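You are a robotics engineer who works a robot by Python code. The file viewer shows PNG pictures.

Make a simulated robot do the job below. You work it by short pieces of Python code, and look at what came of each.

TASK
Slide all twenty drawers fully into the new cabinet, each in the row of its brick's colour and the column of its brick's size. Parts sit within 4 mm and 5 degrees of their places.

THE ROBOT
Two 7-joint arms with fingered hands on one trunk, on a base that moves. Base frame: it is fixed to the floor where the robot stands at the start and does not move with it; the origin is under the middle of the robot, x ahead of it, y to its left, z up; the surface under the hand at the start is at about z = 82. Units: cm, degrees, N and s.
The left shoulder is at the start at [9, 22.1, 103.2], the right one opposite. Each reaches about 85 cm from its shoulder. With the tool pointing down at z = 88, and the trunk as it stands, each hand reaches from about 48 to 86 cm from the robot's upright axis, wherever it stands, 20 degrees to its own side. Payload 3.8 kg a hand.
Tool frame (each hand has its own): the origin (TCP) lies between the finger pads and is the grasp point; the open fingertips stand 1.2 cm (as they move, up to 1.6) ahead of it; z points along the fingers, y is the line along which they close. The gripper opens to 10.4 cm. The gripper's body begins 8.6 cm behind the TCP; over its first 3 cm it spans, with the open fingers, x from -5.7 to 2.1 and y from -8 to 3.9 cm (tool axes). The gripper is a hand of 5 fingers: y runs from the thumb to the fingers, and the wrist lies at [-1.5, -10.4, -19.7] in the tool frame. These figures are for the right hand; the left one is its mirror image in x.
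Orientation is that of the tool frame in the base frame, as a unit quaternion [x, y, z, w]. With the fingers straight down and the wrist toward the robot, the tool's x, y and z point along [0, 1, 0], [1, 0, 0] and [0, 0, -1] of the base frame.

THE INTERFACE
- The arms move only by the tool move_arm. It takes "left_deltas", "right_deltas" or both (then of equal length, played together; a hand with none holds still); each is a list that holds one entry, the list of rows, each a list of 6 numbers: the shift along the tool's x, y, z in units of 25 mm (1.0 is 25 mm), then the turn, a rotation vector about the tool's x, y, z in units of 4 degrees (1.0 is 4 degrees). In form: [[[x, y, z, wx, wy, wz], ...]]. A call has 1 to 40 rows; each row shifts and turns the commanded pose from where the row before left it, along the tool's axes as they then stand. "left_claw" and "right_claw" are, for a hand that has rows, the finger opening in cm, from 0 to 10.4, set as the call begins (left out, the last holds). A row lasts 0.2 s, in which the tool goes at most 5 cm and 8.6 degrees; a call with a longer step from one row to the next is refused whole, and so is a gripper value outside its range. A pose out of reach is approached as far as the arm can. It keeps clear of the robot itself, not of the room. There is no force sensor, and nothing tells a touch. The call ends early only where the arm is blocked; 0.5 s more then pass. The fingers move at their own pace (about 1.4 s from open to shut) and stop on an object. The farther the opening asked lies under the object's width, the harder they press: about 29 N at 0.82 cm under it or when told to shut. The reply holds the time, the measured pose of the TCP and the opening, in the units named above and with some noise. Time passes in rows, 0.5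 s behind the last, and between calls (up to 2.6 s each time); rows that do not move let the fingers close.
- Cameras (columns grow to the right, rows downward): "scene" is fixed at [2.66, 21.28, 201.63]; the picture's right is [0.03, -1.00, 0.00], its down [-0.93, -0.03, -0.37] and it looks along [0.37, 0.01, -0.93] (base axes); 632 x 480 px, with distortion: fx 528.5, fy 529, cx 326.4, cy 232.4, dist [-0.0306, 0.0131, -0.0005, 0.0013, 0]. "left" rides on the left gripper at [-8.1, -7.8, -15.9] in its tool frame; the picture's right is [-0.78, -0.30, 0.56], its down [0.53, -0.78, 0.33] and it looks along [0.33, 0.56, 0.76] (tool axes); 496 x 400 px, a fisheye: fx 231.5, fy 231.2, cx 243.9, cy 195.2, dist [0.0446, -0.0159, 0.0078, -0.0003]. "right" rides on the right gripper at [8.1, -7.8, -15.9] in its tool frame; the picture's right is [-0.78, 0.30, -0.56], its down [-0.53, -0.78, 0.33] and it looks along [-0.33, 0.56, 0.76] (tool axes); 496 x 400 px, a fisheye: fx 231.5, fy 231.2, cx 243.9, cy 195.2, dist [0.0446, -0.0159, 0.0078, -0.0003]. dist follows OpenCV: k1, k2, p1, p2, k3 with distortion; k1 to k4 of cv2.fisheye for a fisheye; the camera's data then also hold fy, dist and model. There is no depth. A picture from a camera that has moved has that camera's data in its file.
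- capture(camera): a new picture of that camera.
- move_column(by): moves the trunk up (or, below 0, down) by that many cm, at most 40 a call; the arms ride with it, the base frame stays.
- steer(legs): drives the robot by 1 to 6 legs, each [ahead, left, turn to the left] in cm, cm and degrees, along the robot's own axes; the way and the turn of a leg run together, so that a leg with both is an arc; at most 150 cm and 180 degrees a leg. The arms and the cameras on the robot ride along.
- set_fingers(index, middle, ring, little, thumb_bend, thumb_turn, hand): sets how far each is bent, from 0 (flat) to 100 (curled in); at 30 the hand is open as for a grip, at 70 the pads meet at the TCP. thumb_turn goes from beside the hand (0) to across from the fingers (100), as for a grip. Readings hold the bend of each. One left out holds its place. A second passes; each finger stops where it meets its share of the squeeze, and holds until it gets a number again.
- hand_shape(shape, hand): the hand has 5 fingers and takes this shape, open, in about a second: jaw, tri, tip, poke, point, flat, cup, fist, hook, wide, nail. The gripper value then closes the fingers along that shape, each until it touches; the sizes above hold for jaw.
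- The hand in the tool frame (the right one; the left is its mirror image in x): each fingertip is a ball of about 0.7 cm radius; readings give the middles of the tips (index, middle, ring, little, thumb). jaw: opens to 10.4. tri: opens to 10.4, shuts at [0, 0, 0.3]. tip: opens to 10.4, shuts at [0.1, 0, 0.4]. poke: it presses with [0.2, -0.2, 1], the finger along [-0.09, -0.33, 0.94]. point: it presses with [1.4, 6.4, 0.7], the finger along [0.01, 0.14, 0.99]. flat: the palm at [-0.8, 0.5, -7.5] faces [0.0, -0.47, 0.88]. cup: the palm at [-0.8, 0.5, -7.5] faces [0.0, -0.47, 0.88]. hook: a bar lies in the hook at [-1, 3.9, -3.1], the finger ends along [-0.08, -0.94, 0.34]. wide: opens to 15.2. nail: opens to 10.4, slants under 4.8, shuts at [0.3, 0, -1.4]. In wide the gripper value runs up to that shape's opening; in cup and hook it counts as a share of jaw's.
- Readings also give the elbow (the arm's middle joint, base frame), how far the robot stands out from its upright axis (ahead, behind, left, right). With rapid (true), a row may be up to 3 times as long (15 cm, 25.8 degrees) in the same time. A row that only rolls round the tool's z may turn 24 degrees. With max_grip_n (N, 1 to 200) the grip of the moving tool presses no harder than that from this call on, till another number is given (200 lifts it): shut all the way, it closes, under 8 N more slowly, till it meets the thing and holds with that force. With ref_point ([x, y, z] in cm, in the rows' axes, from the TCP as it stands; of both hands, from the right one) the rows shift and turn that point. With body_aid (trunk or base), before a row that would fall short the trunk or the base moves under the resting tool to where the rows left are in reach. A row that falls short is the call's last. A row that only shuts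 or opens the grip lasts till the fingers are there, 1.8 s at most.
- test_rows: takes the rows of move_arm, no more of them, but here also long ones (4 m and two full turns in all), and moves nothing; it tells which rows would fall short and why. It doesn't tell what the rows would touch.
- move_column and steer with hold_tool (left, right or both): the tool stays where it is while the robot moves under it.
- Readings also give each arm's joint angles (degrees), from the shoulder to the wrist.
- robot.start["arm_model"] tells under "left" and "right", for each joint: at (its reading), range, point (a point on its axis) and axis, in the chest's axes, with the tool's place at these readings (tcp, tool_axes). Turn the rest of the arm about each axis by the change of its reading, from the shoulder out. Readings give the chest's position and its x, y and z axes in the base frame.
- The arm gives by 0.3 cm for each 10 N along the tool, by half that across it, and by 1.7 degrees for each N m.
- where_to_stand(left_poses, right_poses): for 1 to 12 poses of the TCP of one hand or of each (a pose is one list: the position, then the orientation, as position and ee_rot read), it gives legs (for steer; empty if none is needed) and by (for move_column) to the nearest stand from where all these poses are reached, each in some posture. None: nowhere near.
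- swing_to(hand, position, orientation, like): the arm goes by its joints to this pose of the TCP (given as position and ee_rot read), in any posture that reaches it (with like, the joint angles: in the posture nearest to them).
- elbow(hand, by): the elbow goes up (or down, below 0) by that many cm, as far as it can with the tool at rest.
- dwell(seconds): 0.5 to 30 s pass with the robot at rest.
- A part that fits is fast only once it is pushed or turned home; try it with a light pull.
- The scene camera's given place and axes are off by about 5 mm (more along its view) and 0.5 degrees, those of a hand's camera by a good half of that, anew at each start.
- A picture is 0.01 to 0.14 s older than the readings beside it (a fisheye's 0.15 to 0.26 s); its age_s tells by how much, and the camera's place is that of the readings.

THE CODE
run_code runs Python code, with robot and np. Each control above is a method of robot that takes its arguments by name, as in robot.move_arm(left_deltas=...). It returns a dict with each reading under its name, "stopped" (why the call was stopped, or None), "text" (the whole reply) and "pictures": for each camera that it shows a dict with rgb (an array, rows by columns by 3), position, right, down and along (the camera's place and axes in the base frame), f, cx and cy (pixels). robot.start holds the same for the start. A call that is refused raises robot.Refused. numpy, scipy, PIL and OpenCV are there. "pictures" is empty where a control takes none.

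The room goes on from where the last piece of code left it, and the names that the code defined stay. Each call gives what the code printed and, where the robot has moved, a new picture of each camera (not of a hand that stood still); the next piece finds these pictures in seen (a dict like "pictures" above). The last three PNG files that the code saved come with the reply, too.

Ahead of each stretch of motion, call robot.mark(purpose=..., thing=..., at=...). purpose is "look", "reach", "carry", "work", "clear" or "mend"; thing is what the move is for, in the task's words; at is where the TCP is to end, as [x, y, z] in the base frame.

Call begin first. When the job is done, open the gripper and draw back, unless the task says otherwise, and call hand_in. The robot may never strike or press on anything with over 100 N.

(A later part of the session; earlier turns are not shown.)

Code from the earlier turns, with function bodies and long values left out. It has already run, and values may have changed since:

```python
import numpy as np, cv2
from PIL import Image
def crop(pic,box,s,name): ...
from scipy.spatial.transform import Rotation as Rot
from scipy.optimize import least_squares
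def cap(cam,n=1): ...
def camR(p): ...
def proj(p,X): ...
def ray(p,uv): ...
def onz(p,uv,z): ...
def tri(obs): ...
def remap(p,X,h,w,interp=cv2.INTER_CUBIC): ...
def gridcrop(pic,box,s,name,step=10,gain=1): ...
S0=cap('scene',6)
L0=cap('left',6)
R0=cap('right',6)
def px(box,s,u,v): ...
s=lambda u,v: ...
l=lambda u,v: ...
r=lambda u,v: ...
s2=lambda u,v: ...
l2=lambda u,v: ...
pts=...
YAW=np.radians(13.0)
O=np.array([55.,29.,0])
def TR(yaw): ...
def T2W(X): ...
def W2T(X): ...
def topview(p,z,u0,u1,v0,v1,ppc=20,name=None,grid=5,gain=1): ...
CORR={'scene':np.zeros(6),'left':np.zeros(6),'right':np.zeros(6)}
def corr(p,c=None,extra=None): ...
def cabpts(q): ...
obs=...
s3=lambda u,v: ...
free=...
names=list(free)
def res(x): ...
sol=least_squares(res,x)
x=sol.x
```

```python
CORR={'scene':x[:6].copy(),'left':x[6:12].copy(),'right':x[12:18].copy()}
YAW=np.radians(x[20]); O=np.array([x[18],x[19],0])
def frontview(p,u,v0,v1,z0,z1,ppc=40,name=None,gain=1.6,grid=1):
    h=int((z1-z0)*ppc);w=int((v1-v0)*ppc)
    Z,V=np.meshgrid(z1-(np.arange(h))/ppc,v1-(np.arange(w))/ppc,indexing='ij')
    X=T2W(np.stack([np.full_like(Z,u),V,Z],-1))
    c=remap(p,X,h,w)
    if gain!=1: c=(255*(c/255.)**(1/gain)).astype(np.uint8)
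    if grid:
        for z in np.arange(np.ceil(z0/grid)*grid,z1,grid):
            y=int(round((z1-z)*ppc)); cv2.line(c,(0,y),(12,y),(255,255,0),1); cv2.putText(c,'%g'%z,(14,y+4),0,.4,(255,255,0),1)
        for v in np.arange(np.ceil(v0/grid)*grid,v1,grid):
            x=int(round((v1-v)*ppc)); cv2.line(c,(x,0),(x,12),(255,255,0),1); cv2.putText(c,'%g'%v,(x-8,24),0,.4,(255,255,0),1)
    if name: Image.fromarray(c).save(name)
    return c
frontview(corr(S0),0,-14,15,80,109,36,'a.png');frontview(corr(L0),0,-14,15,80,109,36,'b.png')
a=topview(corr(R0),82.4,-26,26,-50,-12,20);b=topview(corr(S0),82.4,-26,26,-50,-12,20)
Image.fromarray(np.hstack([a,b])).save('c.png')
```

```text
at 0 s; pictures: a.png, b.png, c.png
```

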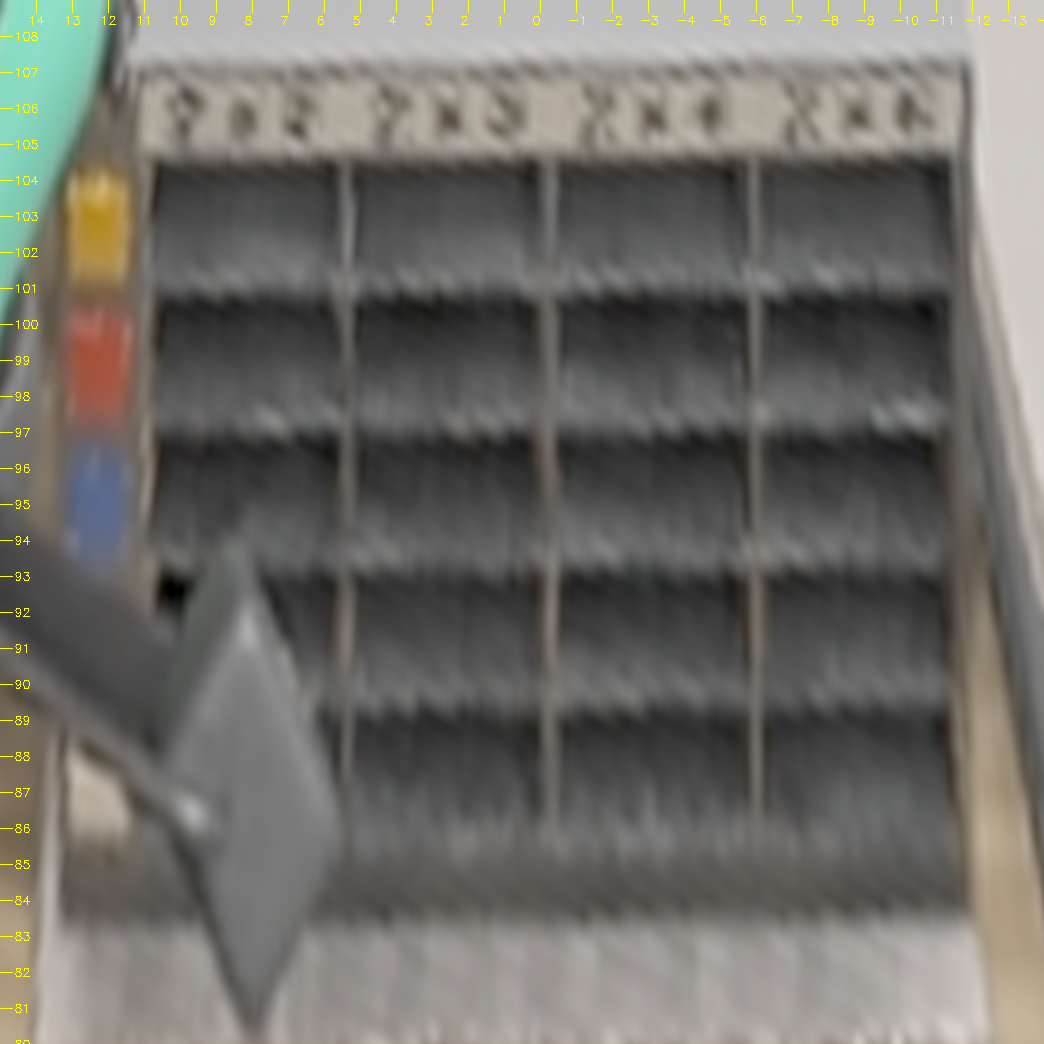

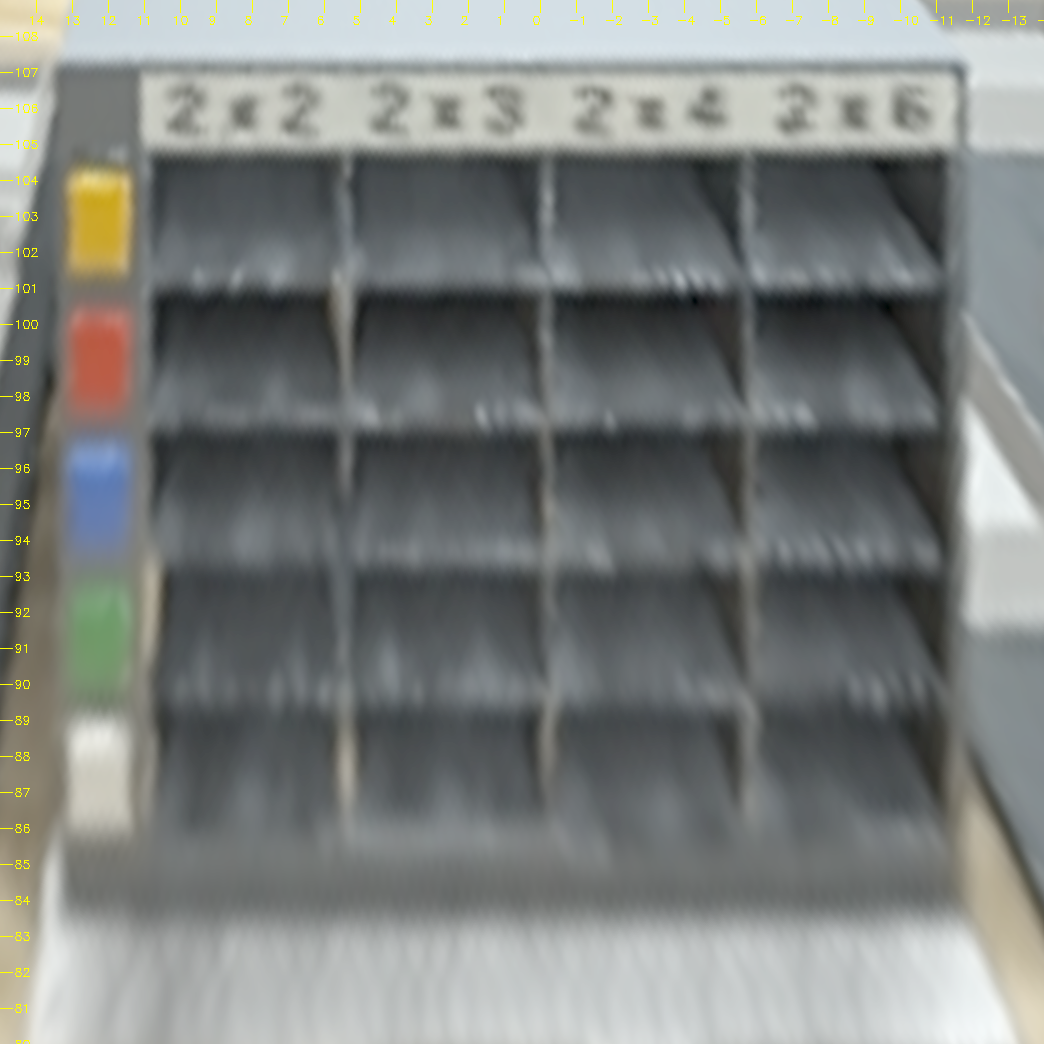

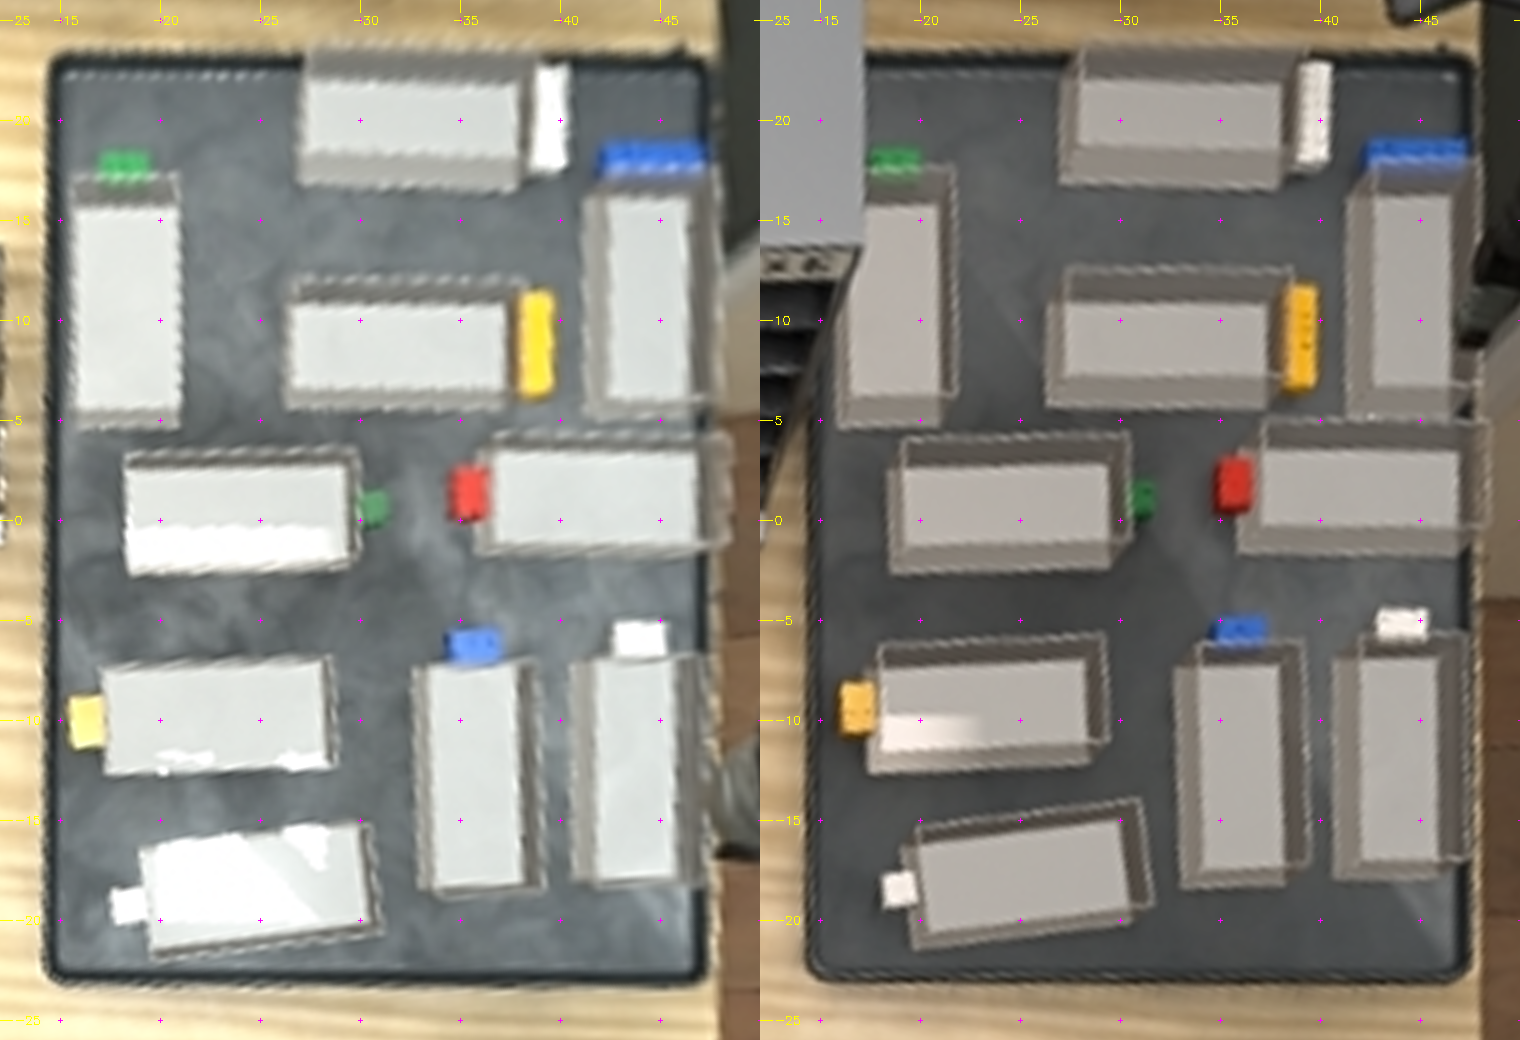

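```python
robot.mark(purpose='reach',thing='drawer',at=[55.8,-1.9,125.8])
r_=robot.hand_shape(shape='tri',hand='right')
print(r_['text'])
R1=cap('right',3); S1=cap('scene',3)
print(R1['position'],R1['right'],R1['down'],R1['along'])
gridcrop(R1,(180,110,430,340),4,'a.png',gain=1.5)
a=gridcrop(R0,(0,290,220,400),4,None,gain=1.5);b=gridcrop(L0,(380,220,496,400),4,None,gain=1.5)
Image.fromarray(a).save('b.png');Image.fromarray(b).save('c.png')
```

```text
time_s: 0.9
left_position: [41.02, 38.76, 115.63]
left_ee_rot: [0.707, 0.707, 0.0, 0.0]
left_width: 10.37
left_shape: jaw
left_bend: [30.0, 30.0, 30.0, 30.0, 30.0, 97.0]
left_fingertips: [[-0.72, 5.79, 0.27], [1.08, 5.93, 0.43], [2.81, 5.99, 0.06], [4.3, 5.77, -1.96], [-0.01, -5.88, 0.16]]
left_joint angles: [39.7, 107.8, 24.2, 104.9, 109.3, -94.6, 21.5]
left_elbow: [7.41, 49.15, 113.61]
right_position: [55.77, -1.87, 125.83]
right_ee_rot: [0.707, 0.707, 0.0, 0.0]
right_width: 10.2
right_shape: tri
right_bend: [31.0, 30.0, 92.0, 92.0, 30.0, 97.0]
right_fingertips: [[0.79, 5.79, 0.31], [-0.97, 5.92, 0.42], [-2.47, -0.82, -4.99], [-3.52, -0.86, -5.48], [0.01, -5.93, 0.17]]
right_joint angles: [145.2, 5.2, -66.5, 49.1, -104.6, 108.9, -138.2]
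right_elbow: [30.92, -21.95, 122.56]
trunk travel left (down, up): [-12.5, 33.1]
robot x, y, heading: [0.3, 0.19, 0.1]
stands out: [63.4, 31.6, 56.7, 30.2]
chest position: [5.14, -0.0, 104.28]
chest axes: [[0.9593, 0.0, -0.2825], [0.0, 1.0, -0.0001], [0.2825, 0.0001, 0.9593]]
[ 48.     6.29 141.83] [ 0.3  -0.78  0.56] [-0.78 -0.53 -0.33] [ 0.55 -0.34 -0.76]
at 1 s; pictures: scene, a.png, b.png, c.png
```

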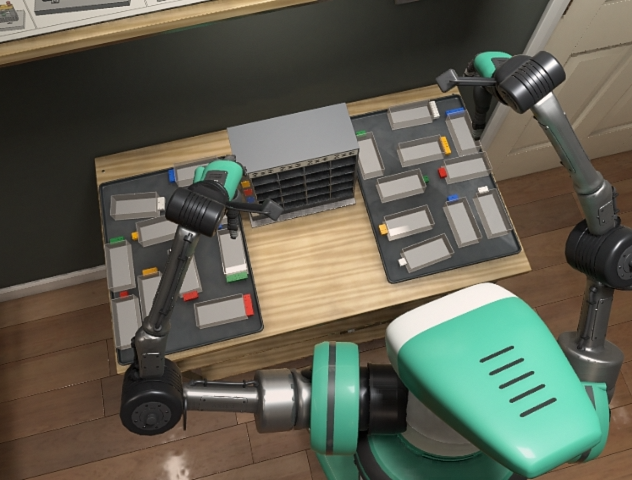

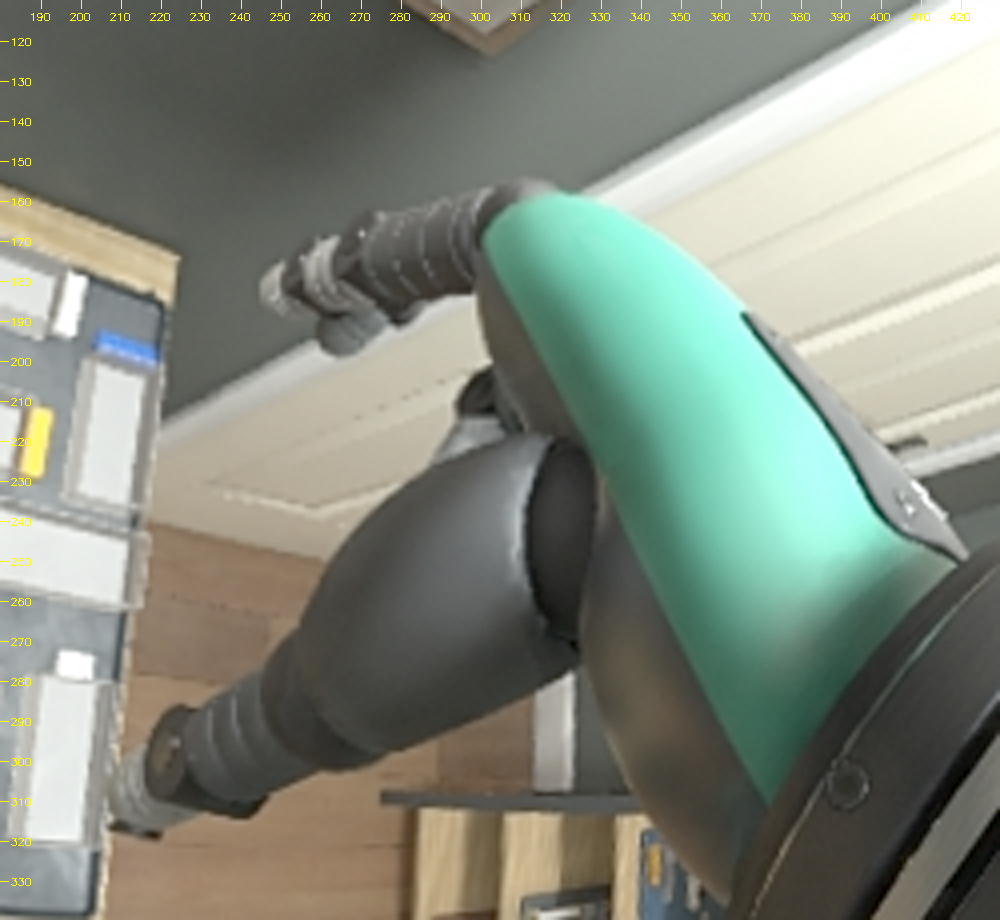

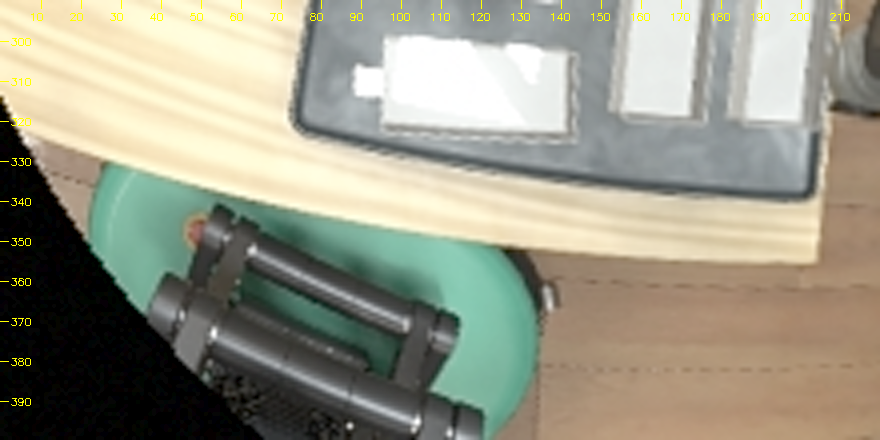

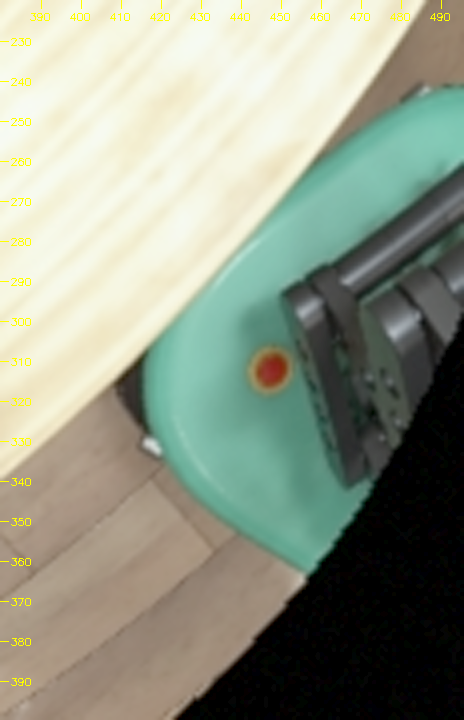

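```python
Sc,Lc,Rc=corr(S0),corr(L0),corr(R0)
print('estop',tri([(Rc,(49.5,347.5)),(Lc,(447.3,312))]))
print('knee',tri([(Rc,(55,344)),(Lc,(454,294))]))
print('wheel hub r',tri([(Rc,(137,363)),(Lc,(484,242))]))
for uv in [(22,350),(27,330),(130,362),(134,375)]: print(onz(Rc,uv,25))
for uv in [(416,315),(425,295),(440,275),(458,258),(480,245)]: print(onz(Lc,uv,25))
print('skirting',W2T(onz(Sc,[(0,300),(50,290),(100,280)],0)))
print('table',W2T(onz(Sc,[s2(1056,998)[1],s2(678,58)[1],s3(60,271)[1],s3(146,1137)[1]],82.07)))
print('shelf front edge (z 130,140,150)',[W2T(onz(Sc,[(0,66),(150,33),(300,3)],z)) for z in (130,140,150)])
gridcrop(S0,(100,280,560,480),3,'a.png',gain=1.8,step=20)
gridcrop(S0,(0,0,400,130),3,'b.png',gain=1.5,step=20)
gridcrop(R0,(200,0,496,200),4,'c.png',gain=1.3,step=20)
print('switch1', [W2T(Rc['position']+ray(Rc,uv)[0]*(27-W2T(Rc['position'])[0])/(ray(Rc,uv)[0]@TR(YAW))[0]) for uv in [(246,67),(302,104)]])
```

```text
estop (array([ 8.59, 14.1 , 27.47]), [array([0. , 0.8]), array([-0.6, -0.5])])
knee (array([16.22, 11.68, 42.49]), [array([0. , 0.7]), array([-0.7, -0.4])])
wheel hub r (array([ 17.8 , -26.46,   6.05]), [array([-3.7, -7.7]), array([8.6, 1.1])])
[[ 0.06 25.26 25.  ]]
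[[ 9.89 26.61 25.  ]]
[[ 18.26 -21.63  25.  ]]
[[ 12.63 -25.72  25.  ]]
[[13.54 25.63 25.  ]]
[[19.   18.75 25.  ]]
[[22.73  9.38 25.  ]]
[[24.25 -0.9  25.  ]]
[[ 22.93 -12.35  25.  ]]
skirting [[ 27.58 121.04   0.  ]
 [ 26.92 101.32   0.  ]
 [ 26.25  81.44   0.  ]]
table [[-27.64 -48.05  82.07]
 [ 27.61 -48.26  82.07]
 [ 27.86  49.78  82.07]
 [-28.14  49.89  82.07]]
shelf front edge (z 130,140,150) [array([[ 17.43,  47.04, 130.  ],
       [ 17.99,  21.55, 130.  ],
       [ 18.07,  -4.91, 130.  ]]), array([[  7.73,  41.52, 140.  ],
       [  8.21,  19.59, 140.  ],
       [  8.28,  -3.16, 140.  ]]), array([[ -1.97,  36.  , 150.  ],
       [ -1.57,  17.64, 150.  ],
       [ -1.51,  -1.41, 150.  ]])]
switch1 [array([ 27.  , -31.01, 119.91]), array([ 27.  , -45.63, 119.82])]
at 1 s; pictures: a.png, b.png, c.png
```

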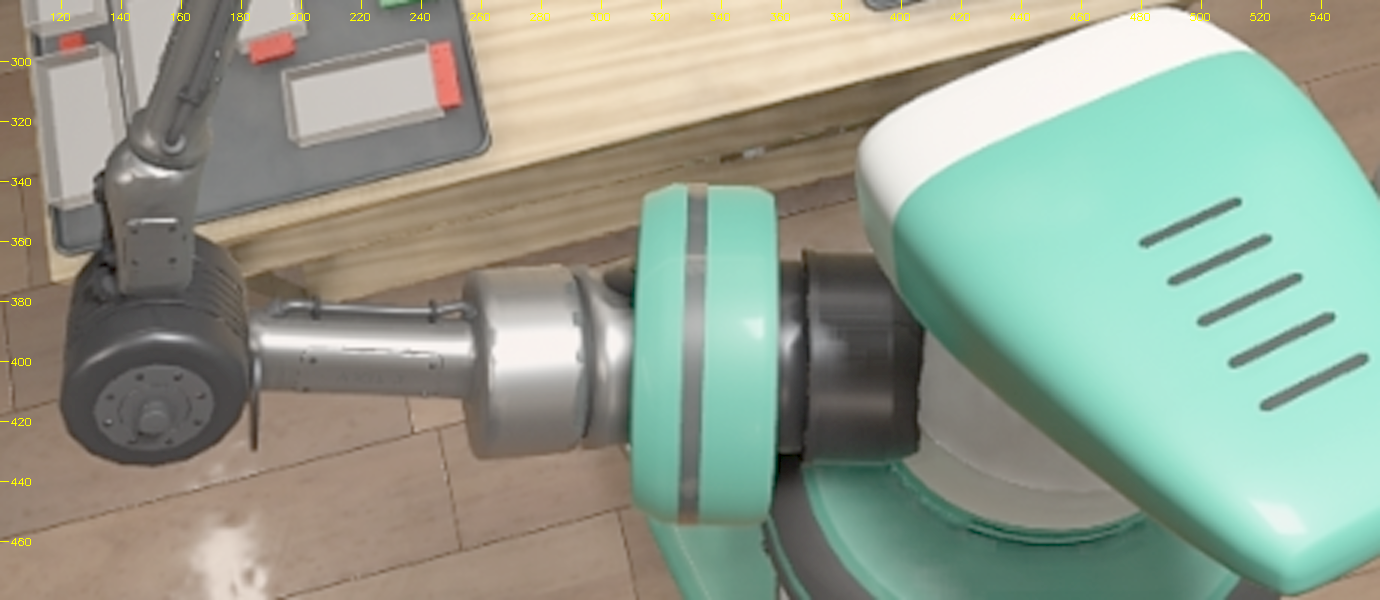

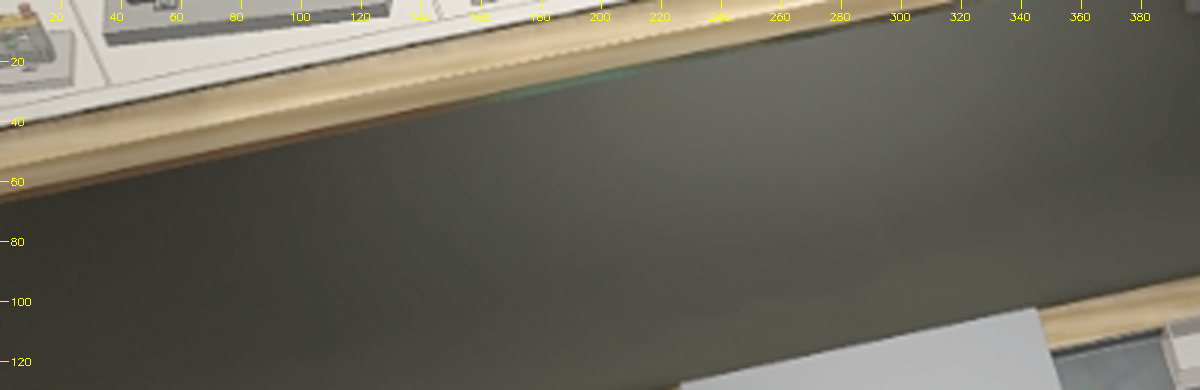

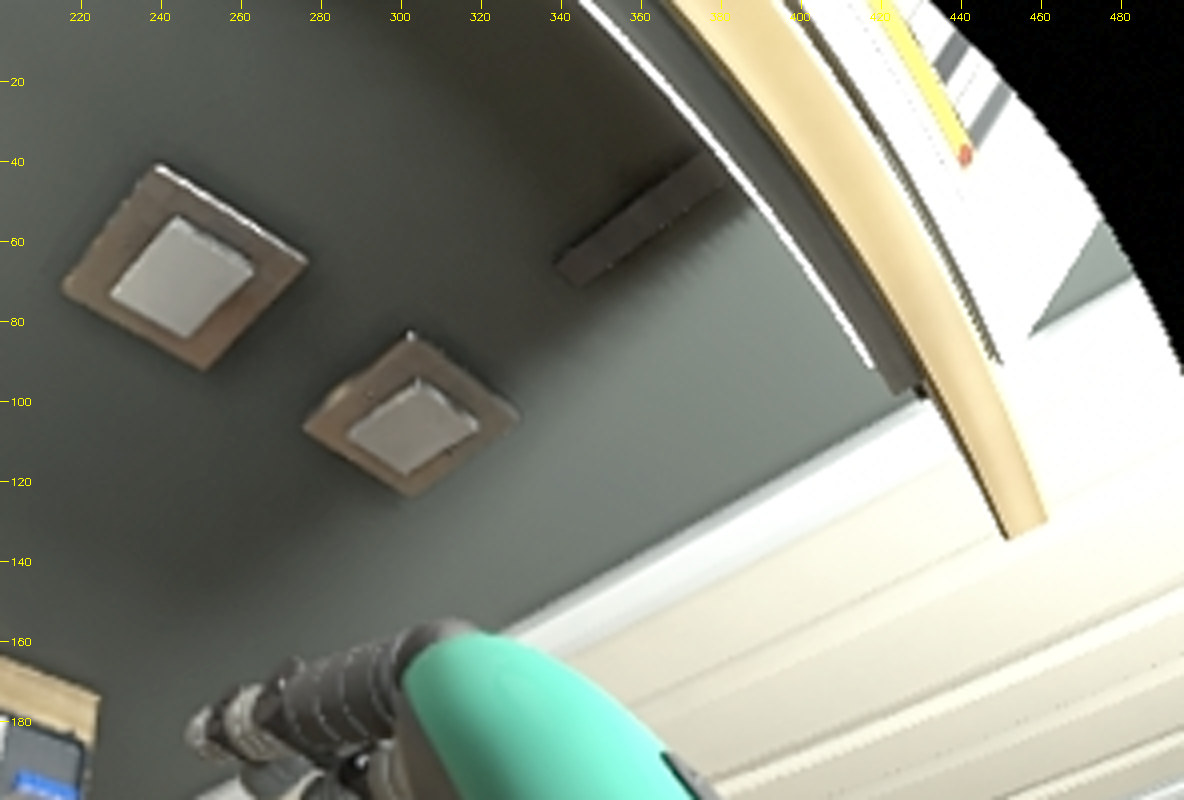

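```python
from scipy.special import erf
from scipy.spatial import ConvexHull
DIM=dict(L=11.0,W=5.2,H=3.4,z0=82.4)
# drawer: centre u,v and heading (deg, direction front->back), colour, size
DR={'R1':[-18.5,-25,-83,'white',2],'R2':[-10,-22.7,-88,'yellow',3],'R3':[0.2,-24,92,'green',2],'R4':[10.3,-18.3,180,'green',3],'R5':[19.2,-32.4,90,'white',6],
'R6':[8.2,-31.8,90,'yellow',6],'R7':[10.8,-44,180,'blue',6],'R8':[0.9,-41.3,-90,'red',3],'R9':[-12.8,-35.5,182,'blue',3],'R10':[-12.4,-43.2,180,'white',3]}
def Rz(a): return TR(np.radians(a))
def boxc(u,v,a,L,W,H,z0):
    c=np.array([[-L/2,-W/2,0],[L/2,-W/2,0],[L/2,W/2,0],[-L/2,W/2,0]]); c=np.vstack([c,c+[0,0,H]])
    return c@Rz(a).T+[u,v,z0]
def virt(p,Xw,half,mag=1.5,up=None):
    z=Xw-p['position'];d=np.linalg.norm(z);z=z/d
    dn=p['down'] if up is None else -np.asarray(up,float)
    x=np.cross(dn,z);x/=np.linalg.norm(x);y=np.cross(z,x)
    f=p['f']*mag; n=int(half/d*f)
    J,I=np.meshgrid(np.arange(-n,n+1),np.arange(-n,n+1))
    X=p['position']+(z+J[...,None]/f*x+I[...,None]/f*y)*10
    im=remap(p,X,2*n+1,2*n+1)
    return dict(position=p['position'],right=x,down=y,along=z,f=f,fy=f,cx=n,cy=n,dist=np.zeros(5),model='radial',rgb=im,cam=p['cam'],mag=mag)
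def sdpoly(P,G):
    e=np.roll(P,-1,0)-P; n=np.c_[e[:,1],-e[:,0]]; n/=np.linalg.norm(n,axis=1,keepdims=True)+1e-9
    if np.sum(n[0]*(P.mean(0)-P[0]))>0: n=-n
    return (G@n.T-np.sum(n*P,1)).max(1)
def hullp(P): return P[ConvexHull(P).vertices]
def basis(V,C,G,sig):
    P=proj(V,C); f=lambda d:.5-.5*erf(d/sig/1.414)
    dF=sdpoly(P[:4],G);dT=sdpoly(P[4:],G);dH=sdpoly(hullp(P),G)
    F,T_,Hh=f(dF),f(dT),f(dH)
    return np.c_[np.ones(len(G)),Hh,F,T_,F*T_,np.exp(-.5*((dT+.25*V['mag'])/sig)**2)],dH
def prep(p,d,others=(),marg=.7):
    C=T2W(boxc(*d[:3],**DIM)); V=virt(p,C.mean(0),8.5)
    n=V['rgb'].shape[0]; J,I=np.meshgrid(np.arange(n),np.arange(n)); G=np.c_[J.ravel(),I.ravel()].astype(float)
    ppc=V['f']/np.linalg.norm(C.mean(0)-p['position'])
    m=sdpoly(hullp(proj(V,C)),G)<marg*ppc
    bw=d[4]*.8+.5; B=boxc(0,0,0,2.0,bw,1.6,1.1)+[-DIM['L']/2-.8,0,0]; B=B@Rz(d[2]).T+[d[0],d[1],DIM['z0']]
    m&=sdpoly(hullp(proj(V,T2W(B))),G)>0
    for o in others:
        if np.hypot(o[0]-d[0],o[1]-d[1])<15: m&=sdpoly(hullp(proj(V,T2W(boxc(*o[:3],**DIM)))),G)>1
    g=V['rgb'].reshape(-1,3).astype(float)
    m&=(g[:,0]-g[:,2]<35)&(g.sum(1)>60)
    return V,G[m],g[m].mean(1)
def dres(pr,C,sig=1.1):
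    V,G,y=pr; B,_=basis(V,C,G,sig); c=np.linalg.lstsq(B,y,rcond=None)[0]; return (B@c-y)/max(np.std(y),10)*5
def fitdr(k,pics,it=2):
    d=DR[k]
    for i in range(it):
        prs=[prep(p,d,[o for kk,o in DR.items() if kk!=k]) for p in pics]
        f=lambda x:np.concatenate([dres(pr,T2W(boxc(*x,**DIM))) for pr in prs])
        so=least_squares(f,d[:3],loss='soft_l1',diff_step=None,x_scale=[1,1,5]); d=list(so.x)+list(d[3:])
    return d,np.sqrt(np.mean(so.fun**2))
def drawbox(im,P,col=(255,0,0),sc=1,off=(0,0)):
    Q=((P-off+.5)*sc-.5)
    for a,b in [(0,1),(1,2),(2,3),(3,0),(4,5),(5,6),(6,7),(7,4),(0,4),(1,5),(2,6),(3,7)]:
        cv2.line(im,tuple(np.round(Q[a]*16).astype(int)),tuple(np.round(Q[b]*16).astype(int)),col,1,cv2.LINE_AA,4)
for k in DR:
    a=fitdr(k,[Sc]);b=fitdr(k,[Rc]); print(k,np.array(a[0][:3]),round(a[1],2),np.array(b[0][:3]),round(b[1],2)); DR[k]=a[0]
for nm,p in (('S',Sc),('R',Rc)):
    ks=['R1','R2','R3','R6','R8','R9','R10'] if nm=='S' else ['R4','R6','R8','R9','R10']
    prs=[prep(p,DR[k],[o for kk,o in DR.items() if kk!=k]) for k in ks]
    f=lambda x:np.concatenate([dres(pr,T2W(boxc(*x[3+3*i:6+3*i],*x[:3],DIM['z0']))) for i,pr in enumerate(prs)])
    so=least_squares(f,np.r_[11,5.2,3.4,np.concatenate([DR[k][:3] for k in ks])],loss='soft_l1'); print(nm,so.x[:3])
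im=gridcrop(S0,(340,80,540,300),5,None)
for k,d in DR.items(): drawbox(im,proj(Sc,T2W(boxc(*d[:3],**DIM))),sc=5,off=(340,80))
Image.fromarray(im).save('a.png')
topview(Lc,82.4,-30,22,12,52,20,'b.png');topview(Sc,82.4,-30,22,12,52,20,'c.png');
```

```text
R1 [-18.22 -24.78 -82.99] 0.89 [-18.21 -24.63 -83.31] 1.29
R2 [ -9.83 -22.78 -87.25] 1.52 [ -9.9  -22.73 -87.97] 1.08
R3 [  0.1  -23.91  91.38] 0.92 [  0.04 -23.83  91.52] 1.04
R4 [ 10.22 -18.36 181.3 ] 2.66 [ 10.16 -18.34 180.18] 1.13
R5 [ 19.31 -32.52  88.57] 1.35 [ 19.27 -32.42  88.5 ] 1.17
R6 [  8.25 -31.79  89.68] 1.07 [  8.2  -31.71  89.68] 0.93
R7 [ 10.68 -43.88 179.88] 1.78 [ 10.61 -43.8  179.94] 1.68
R8 [  0.91 -41.36 -90.61] 1.34 [  0.85 -41.25 -90.76] 1.15
R9 [-12.77 -35.48 181.6 ] 1.15 [-12.8  -35.38 181.62] 1.06
R10 [-12.41 -43.25 180.43] 1.27 [-12.48 -43.16 180.5 ] 1.43
S [10.99  5.2   3.56]
R [10.98  5.19  3.65]
at 1 s; pictures: a.png, b.png, c.png
```

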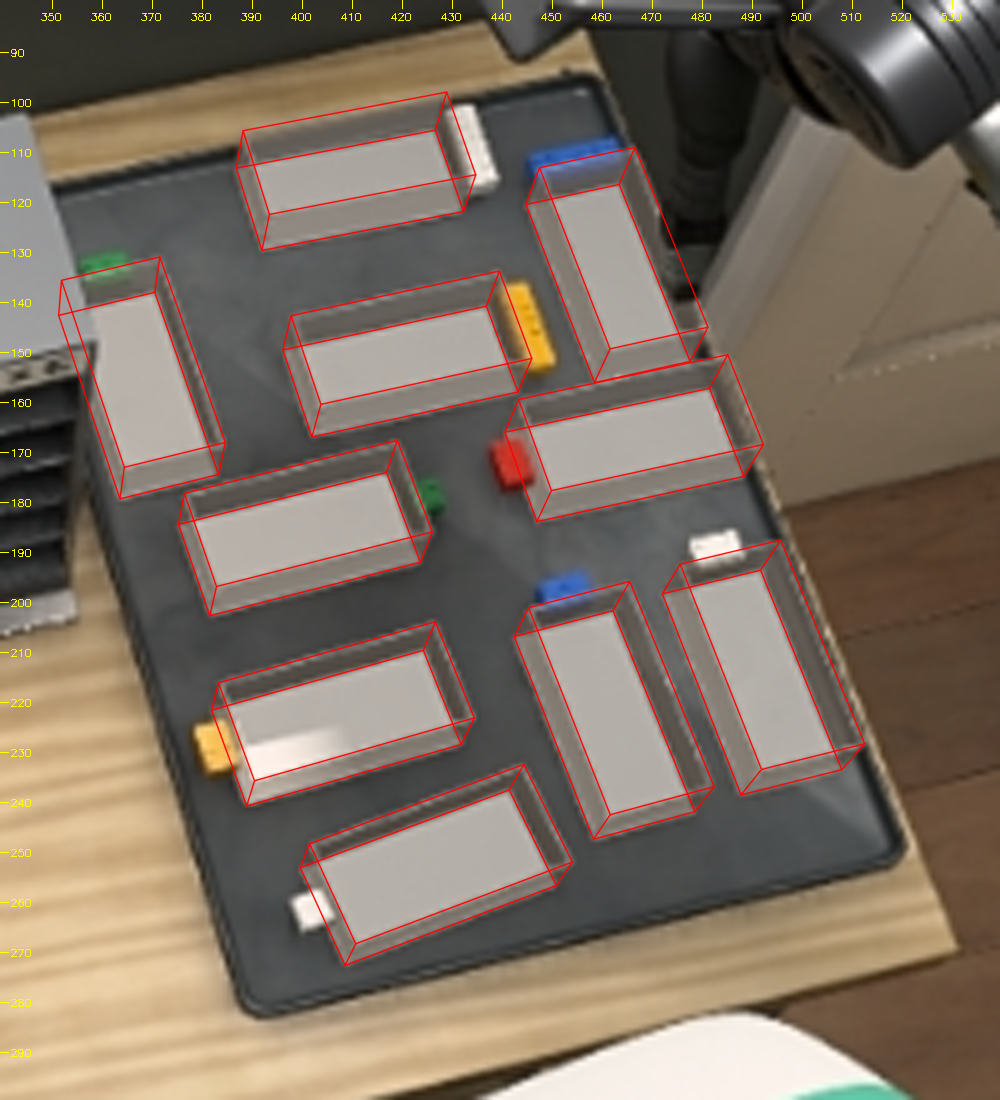

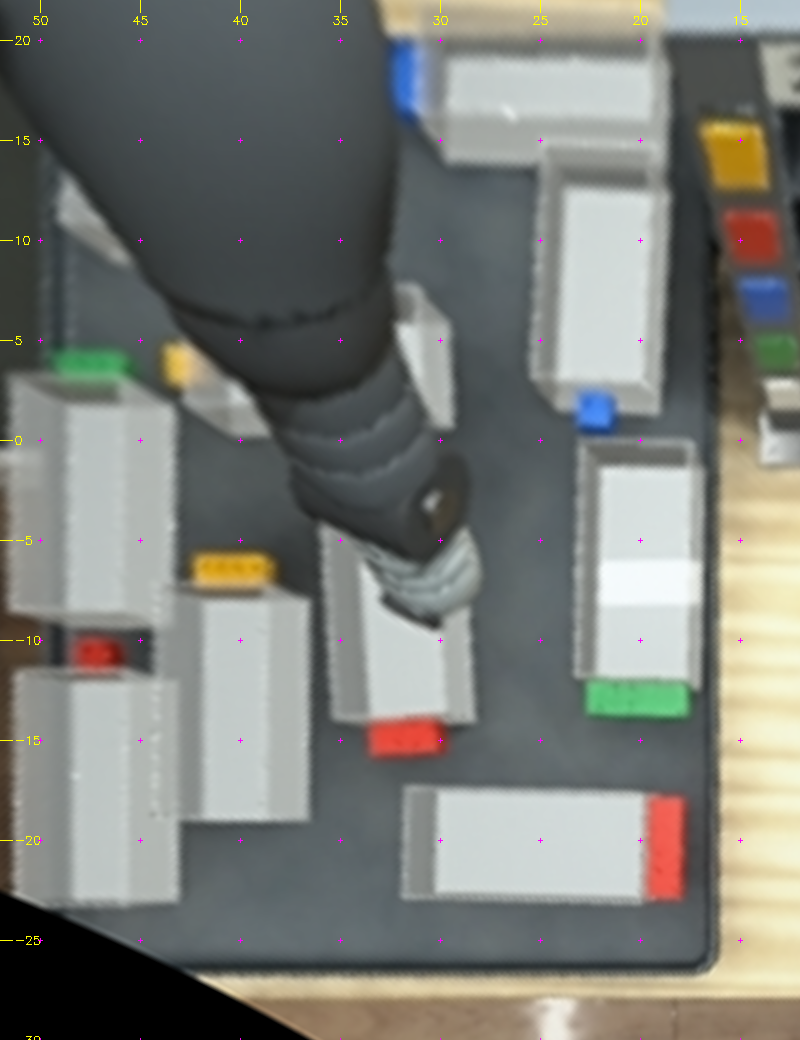

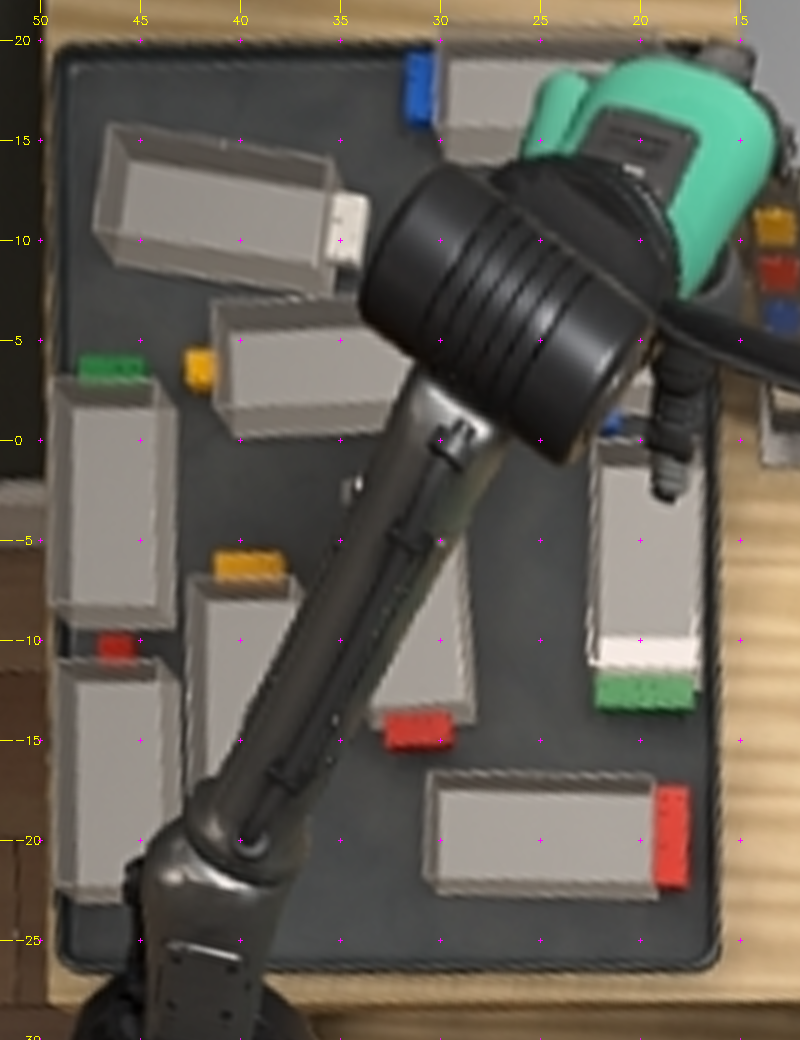

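```python
DIM['H']=3.55
DR.update({'L1':[-20.3,24.6,90,'red',6],'L2':[-6.9,19.6,0,'green',6],'L3':[-8.7,31.3,3,'red',4],'L4':[-13.5,39.2,180,'yellow',4],'L5':[-17.6,45.7,180,'red',2],
'L6':[-3.9,45.9,180,'green',4],'L7':[3.2,34.8,-87,'yellow',2],'L8':[10.7,41,83,'white',4],'L9':[16.4,24.2,-90,'blue',4],'L10':[7,21.6,0,'blue',2]})
for k,p in (('L1',Sc),('L2',Lc),('L6',Sc),('L8',Sc),('L10',Lc),('L9',Lc),('L4',Lc),('L5',Lc)):
    a=fitdr(k,[p]); print(k,np.array(a[0][:3]),round(a[1],2)); DR[k]=a[0]
def rv(a,t):
    t=np.asarray(t,float); K=np.array([[0,-a[2],a[1]],[a[2],0,-a[0]],[-a[1],a[0],0]])
    return np.eye(3)+np.sin(t)[...,None,None]*K+(1-np.cos(t))[...,None,None]*(K@K)
def orth(R): U,_,Vt=np.linalg.svd(R); return U@Vt
class Arm:
    def __init__(s,h):
        m=robot.start['arm_model'][h]; s.h=h; s.rng=np.array(m['range'])
        A=np.array(m['axis']);A/=np.linalg.norm(A,axis=1,keepdims=True);Pn=np.array(m['point']);at=np.radians(m['at'])
        tcp=np.array(m['tcp']);Rt=orth(np.array(m['tool_axes']).T)
        for i in range(7):
            R=rv(A[i],-at[i]); A[i+1:]=A[i+1:]@R.T; Pn[i+1:]=(Pn[i+1:]-Pn[i])@R.T+Pn[i]; tcp=R@(tcp-Pn[i])+Pn[i]; Rt=R@Rt
        s.A=np.round(A);s.A0=A;s.P=Pn;s.tcp=tcp;s.Rt=Rt;s.S=Pn[1];s.E=Pn[3];s.W=Pn[5]; s.wt=Rt.T@(s.W-tcp)
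    def fk(s,q):
        q=np.radians(q);R=np.eye(3);Rs=[]
        for i in range(7): R=R@rv(s.A[i],q[i]);Rs.append(R)
        E=s.S+Rs[2]@(s.E-s.S);W=E+Rs[3]@(s.W-s.E);Rt=R@s.Rt
        return W-Rt@s.wt,Rt,E,W,Rs
AR={h:Arm(h) for h in('left','right')}
for h,a in AR.items(): print(h,a.A0,a.P,a.tcp,a.Rt,a.wt,a.fk(robot.start['arm_model'][h]['at'])[0],sep='\n')
```

```text
L1 [-20.21  24.58  88.88] 0.92
L2 [-6.88 19.53 -1.16] 1.14
L6 [ -3.92  45.79 179.45] 1.55
L8 [10.53 40.41 81.2 ] 1.13
L10 [ 6.94 21.42 -2.67] 0.89
L9 [ 16.34  24.11 -91.28] 1.97
L4 [-13.56  39.16 179.91] 0.77
L5 [-17.58  45.63 180.19] 1.14
left
[[ 0. -1. -0.]
 [ 1.  0.  0.]
 [-0. -0.  1.]
 [ 0. -1. -0.]
 [-0. -0.  1.]
 [-0. -1. -0.]
 [-0. -0.  1.]]
[[  3.96  15.2    0.02]
 [  3.96  22.1    0.02]
 [  3.96  22.1   -8.74]
 [  6.93  22.11 -29.18]
 [  3.98  22.1  -39.68]
 [  3.99  22.1  -61.99]
 [  3.99  22.1  -67.48]]
[  0.47  20.61 -84.02]
[[ 0.   0.8 -0.6]
 [ 1.   0.   0. ]
 [ 0.  -0.6 -0.8]]
[  1.5  -10.44 -19.72]
[30.99 38.64 20.86]
right
[[ 0. -1. -0.]
 [-1.  0. -0.]
 [ 0.  0. -1.]
 [-0. -1. -0.]
 [ 0.  0. -1.]
 [-0. -1. -0.]
 [ 0.  0. -1.]]
[[  3.96 -15.22   0.02]
 [  3.96 -22.12   0.02]
 [  3.95 -22.12  -8.74]
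 [  6.92 -22.12 -29.18]
 [  3.96 -22.11 -39.67]
 [  3.96 -22.11 -61.98]
 [  3.95 -22.11 -67.48]]
[  0.43 -20.61 -84.02]
[[-0.   0.8 -0.6]
 [ 1.   0.   0. ]
 [ 0.  -0.6 -0.8]]
[ -1.49 -10.44 -19.73]
[42.41 -1.85 34.92]
at 1 s; pictures: none, as the robot has not moved
```

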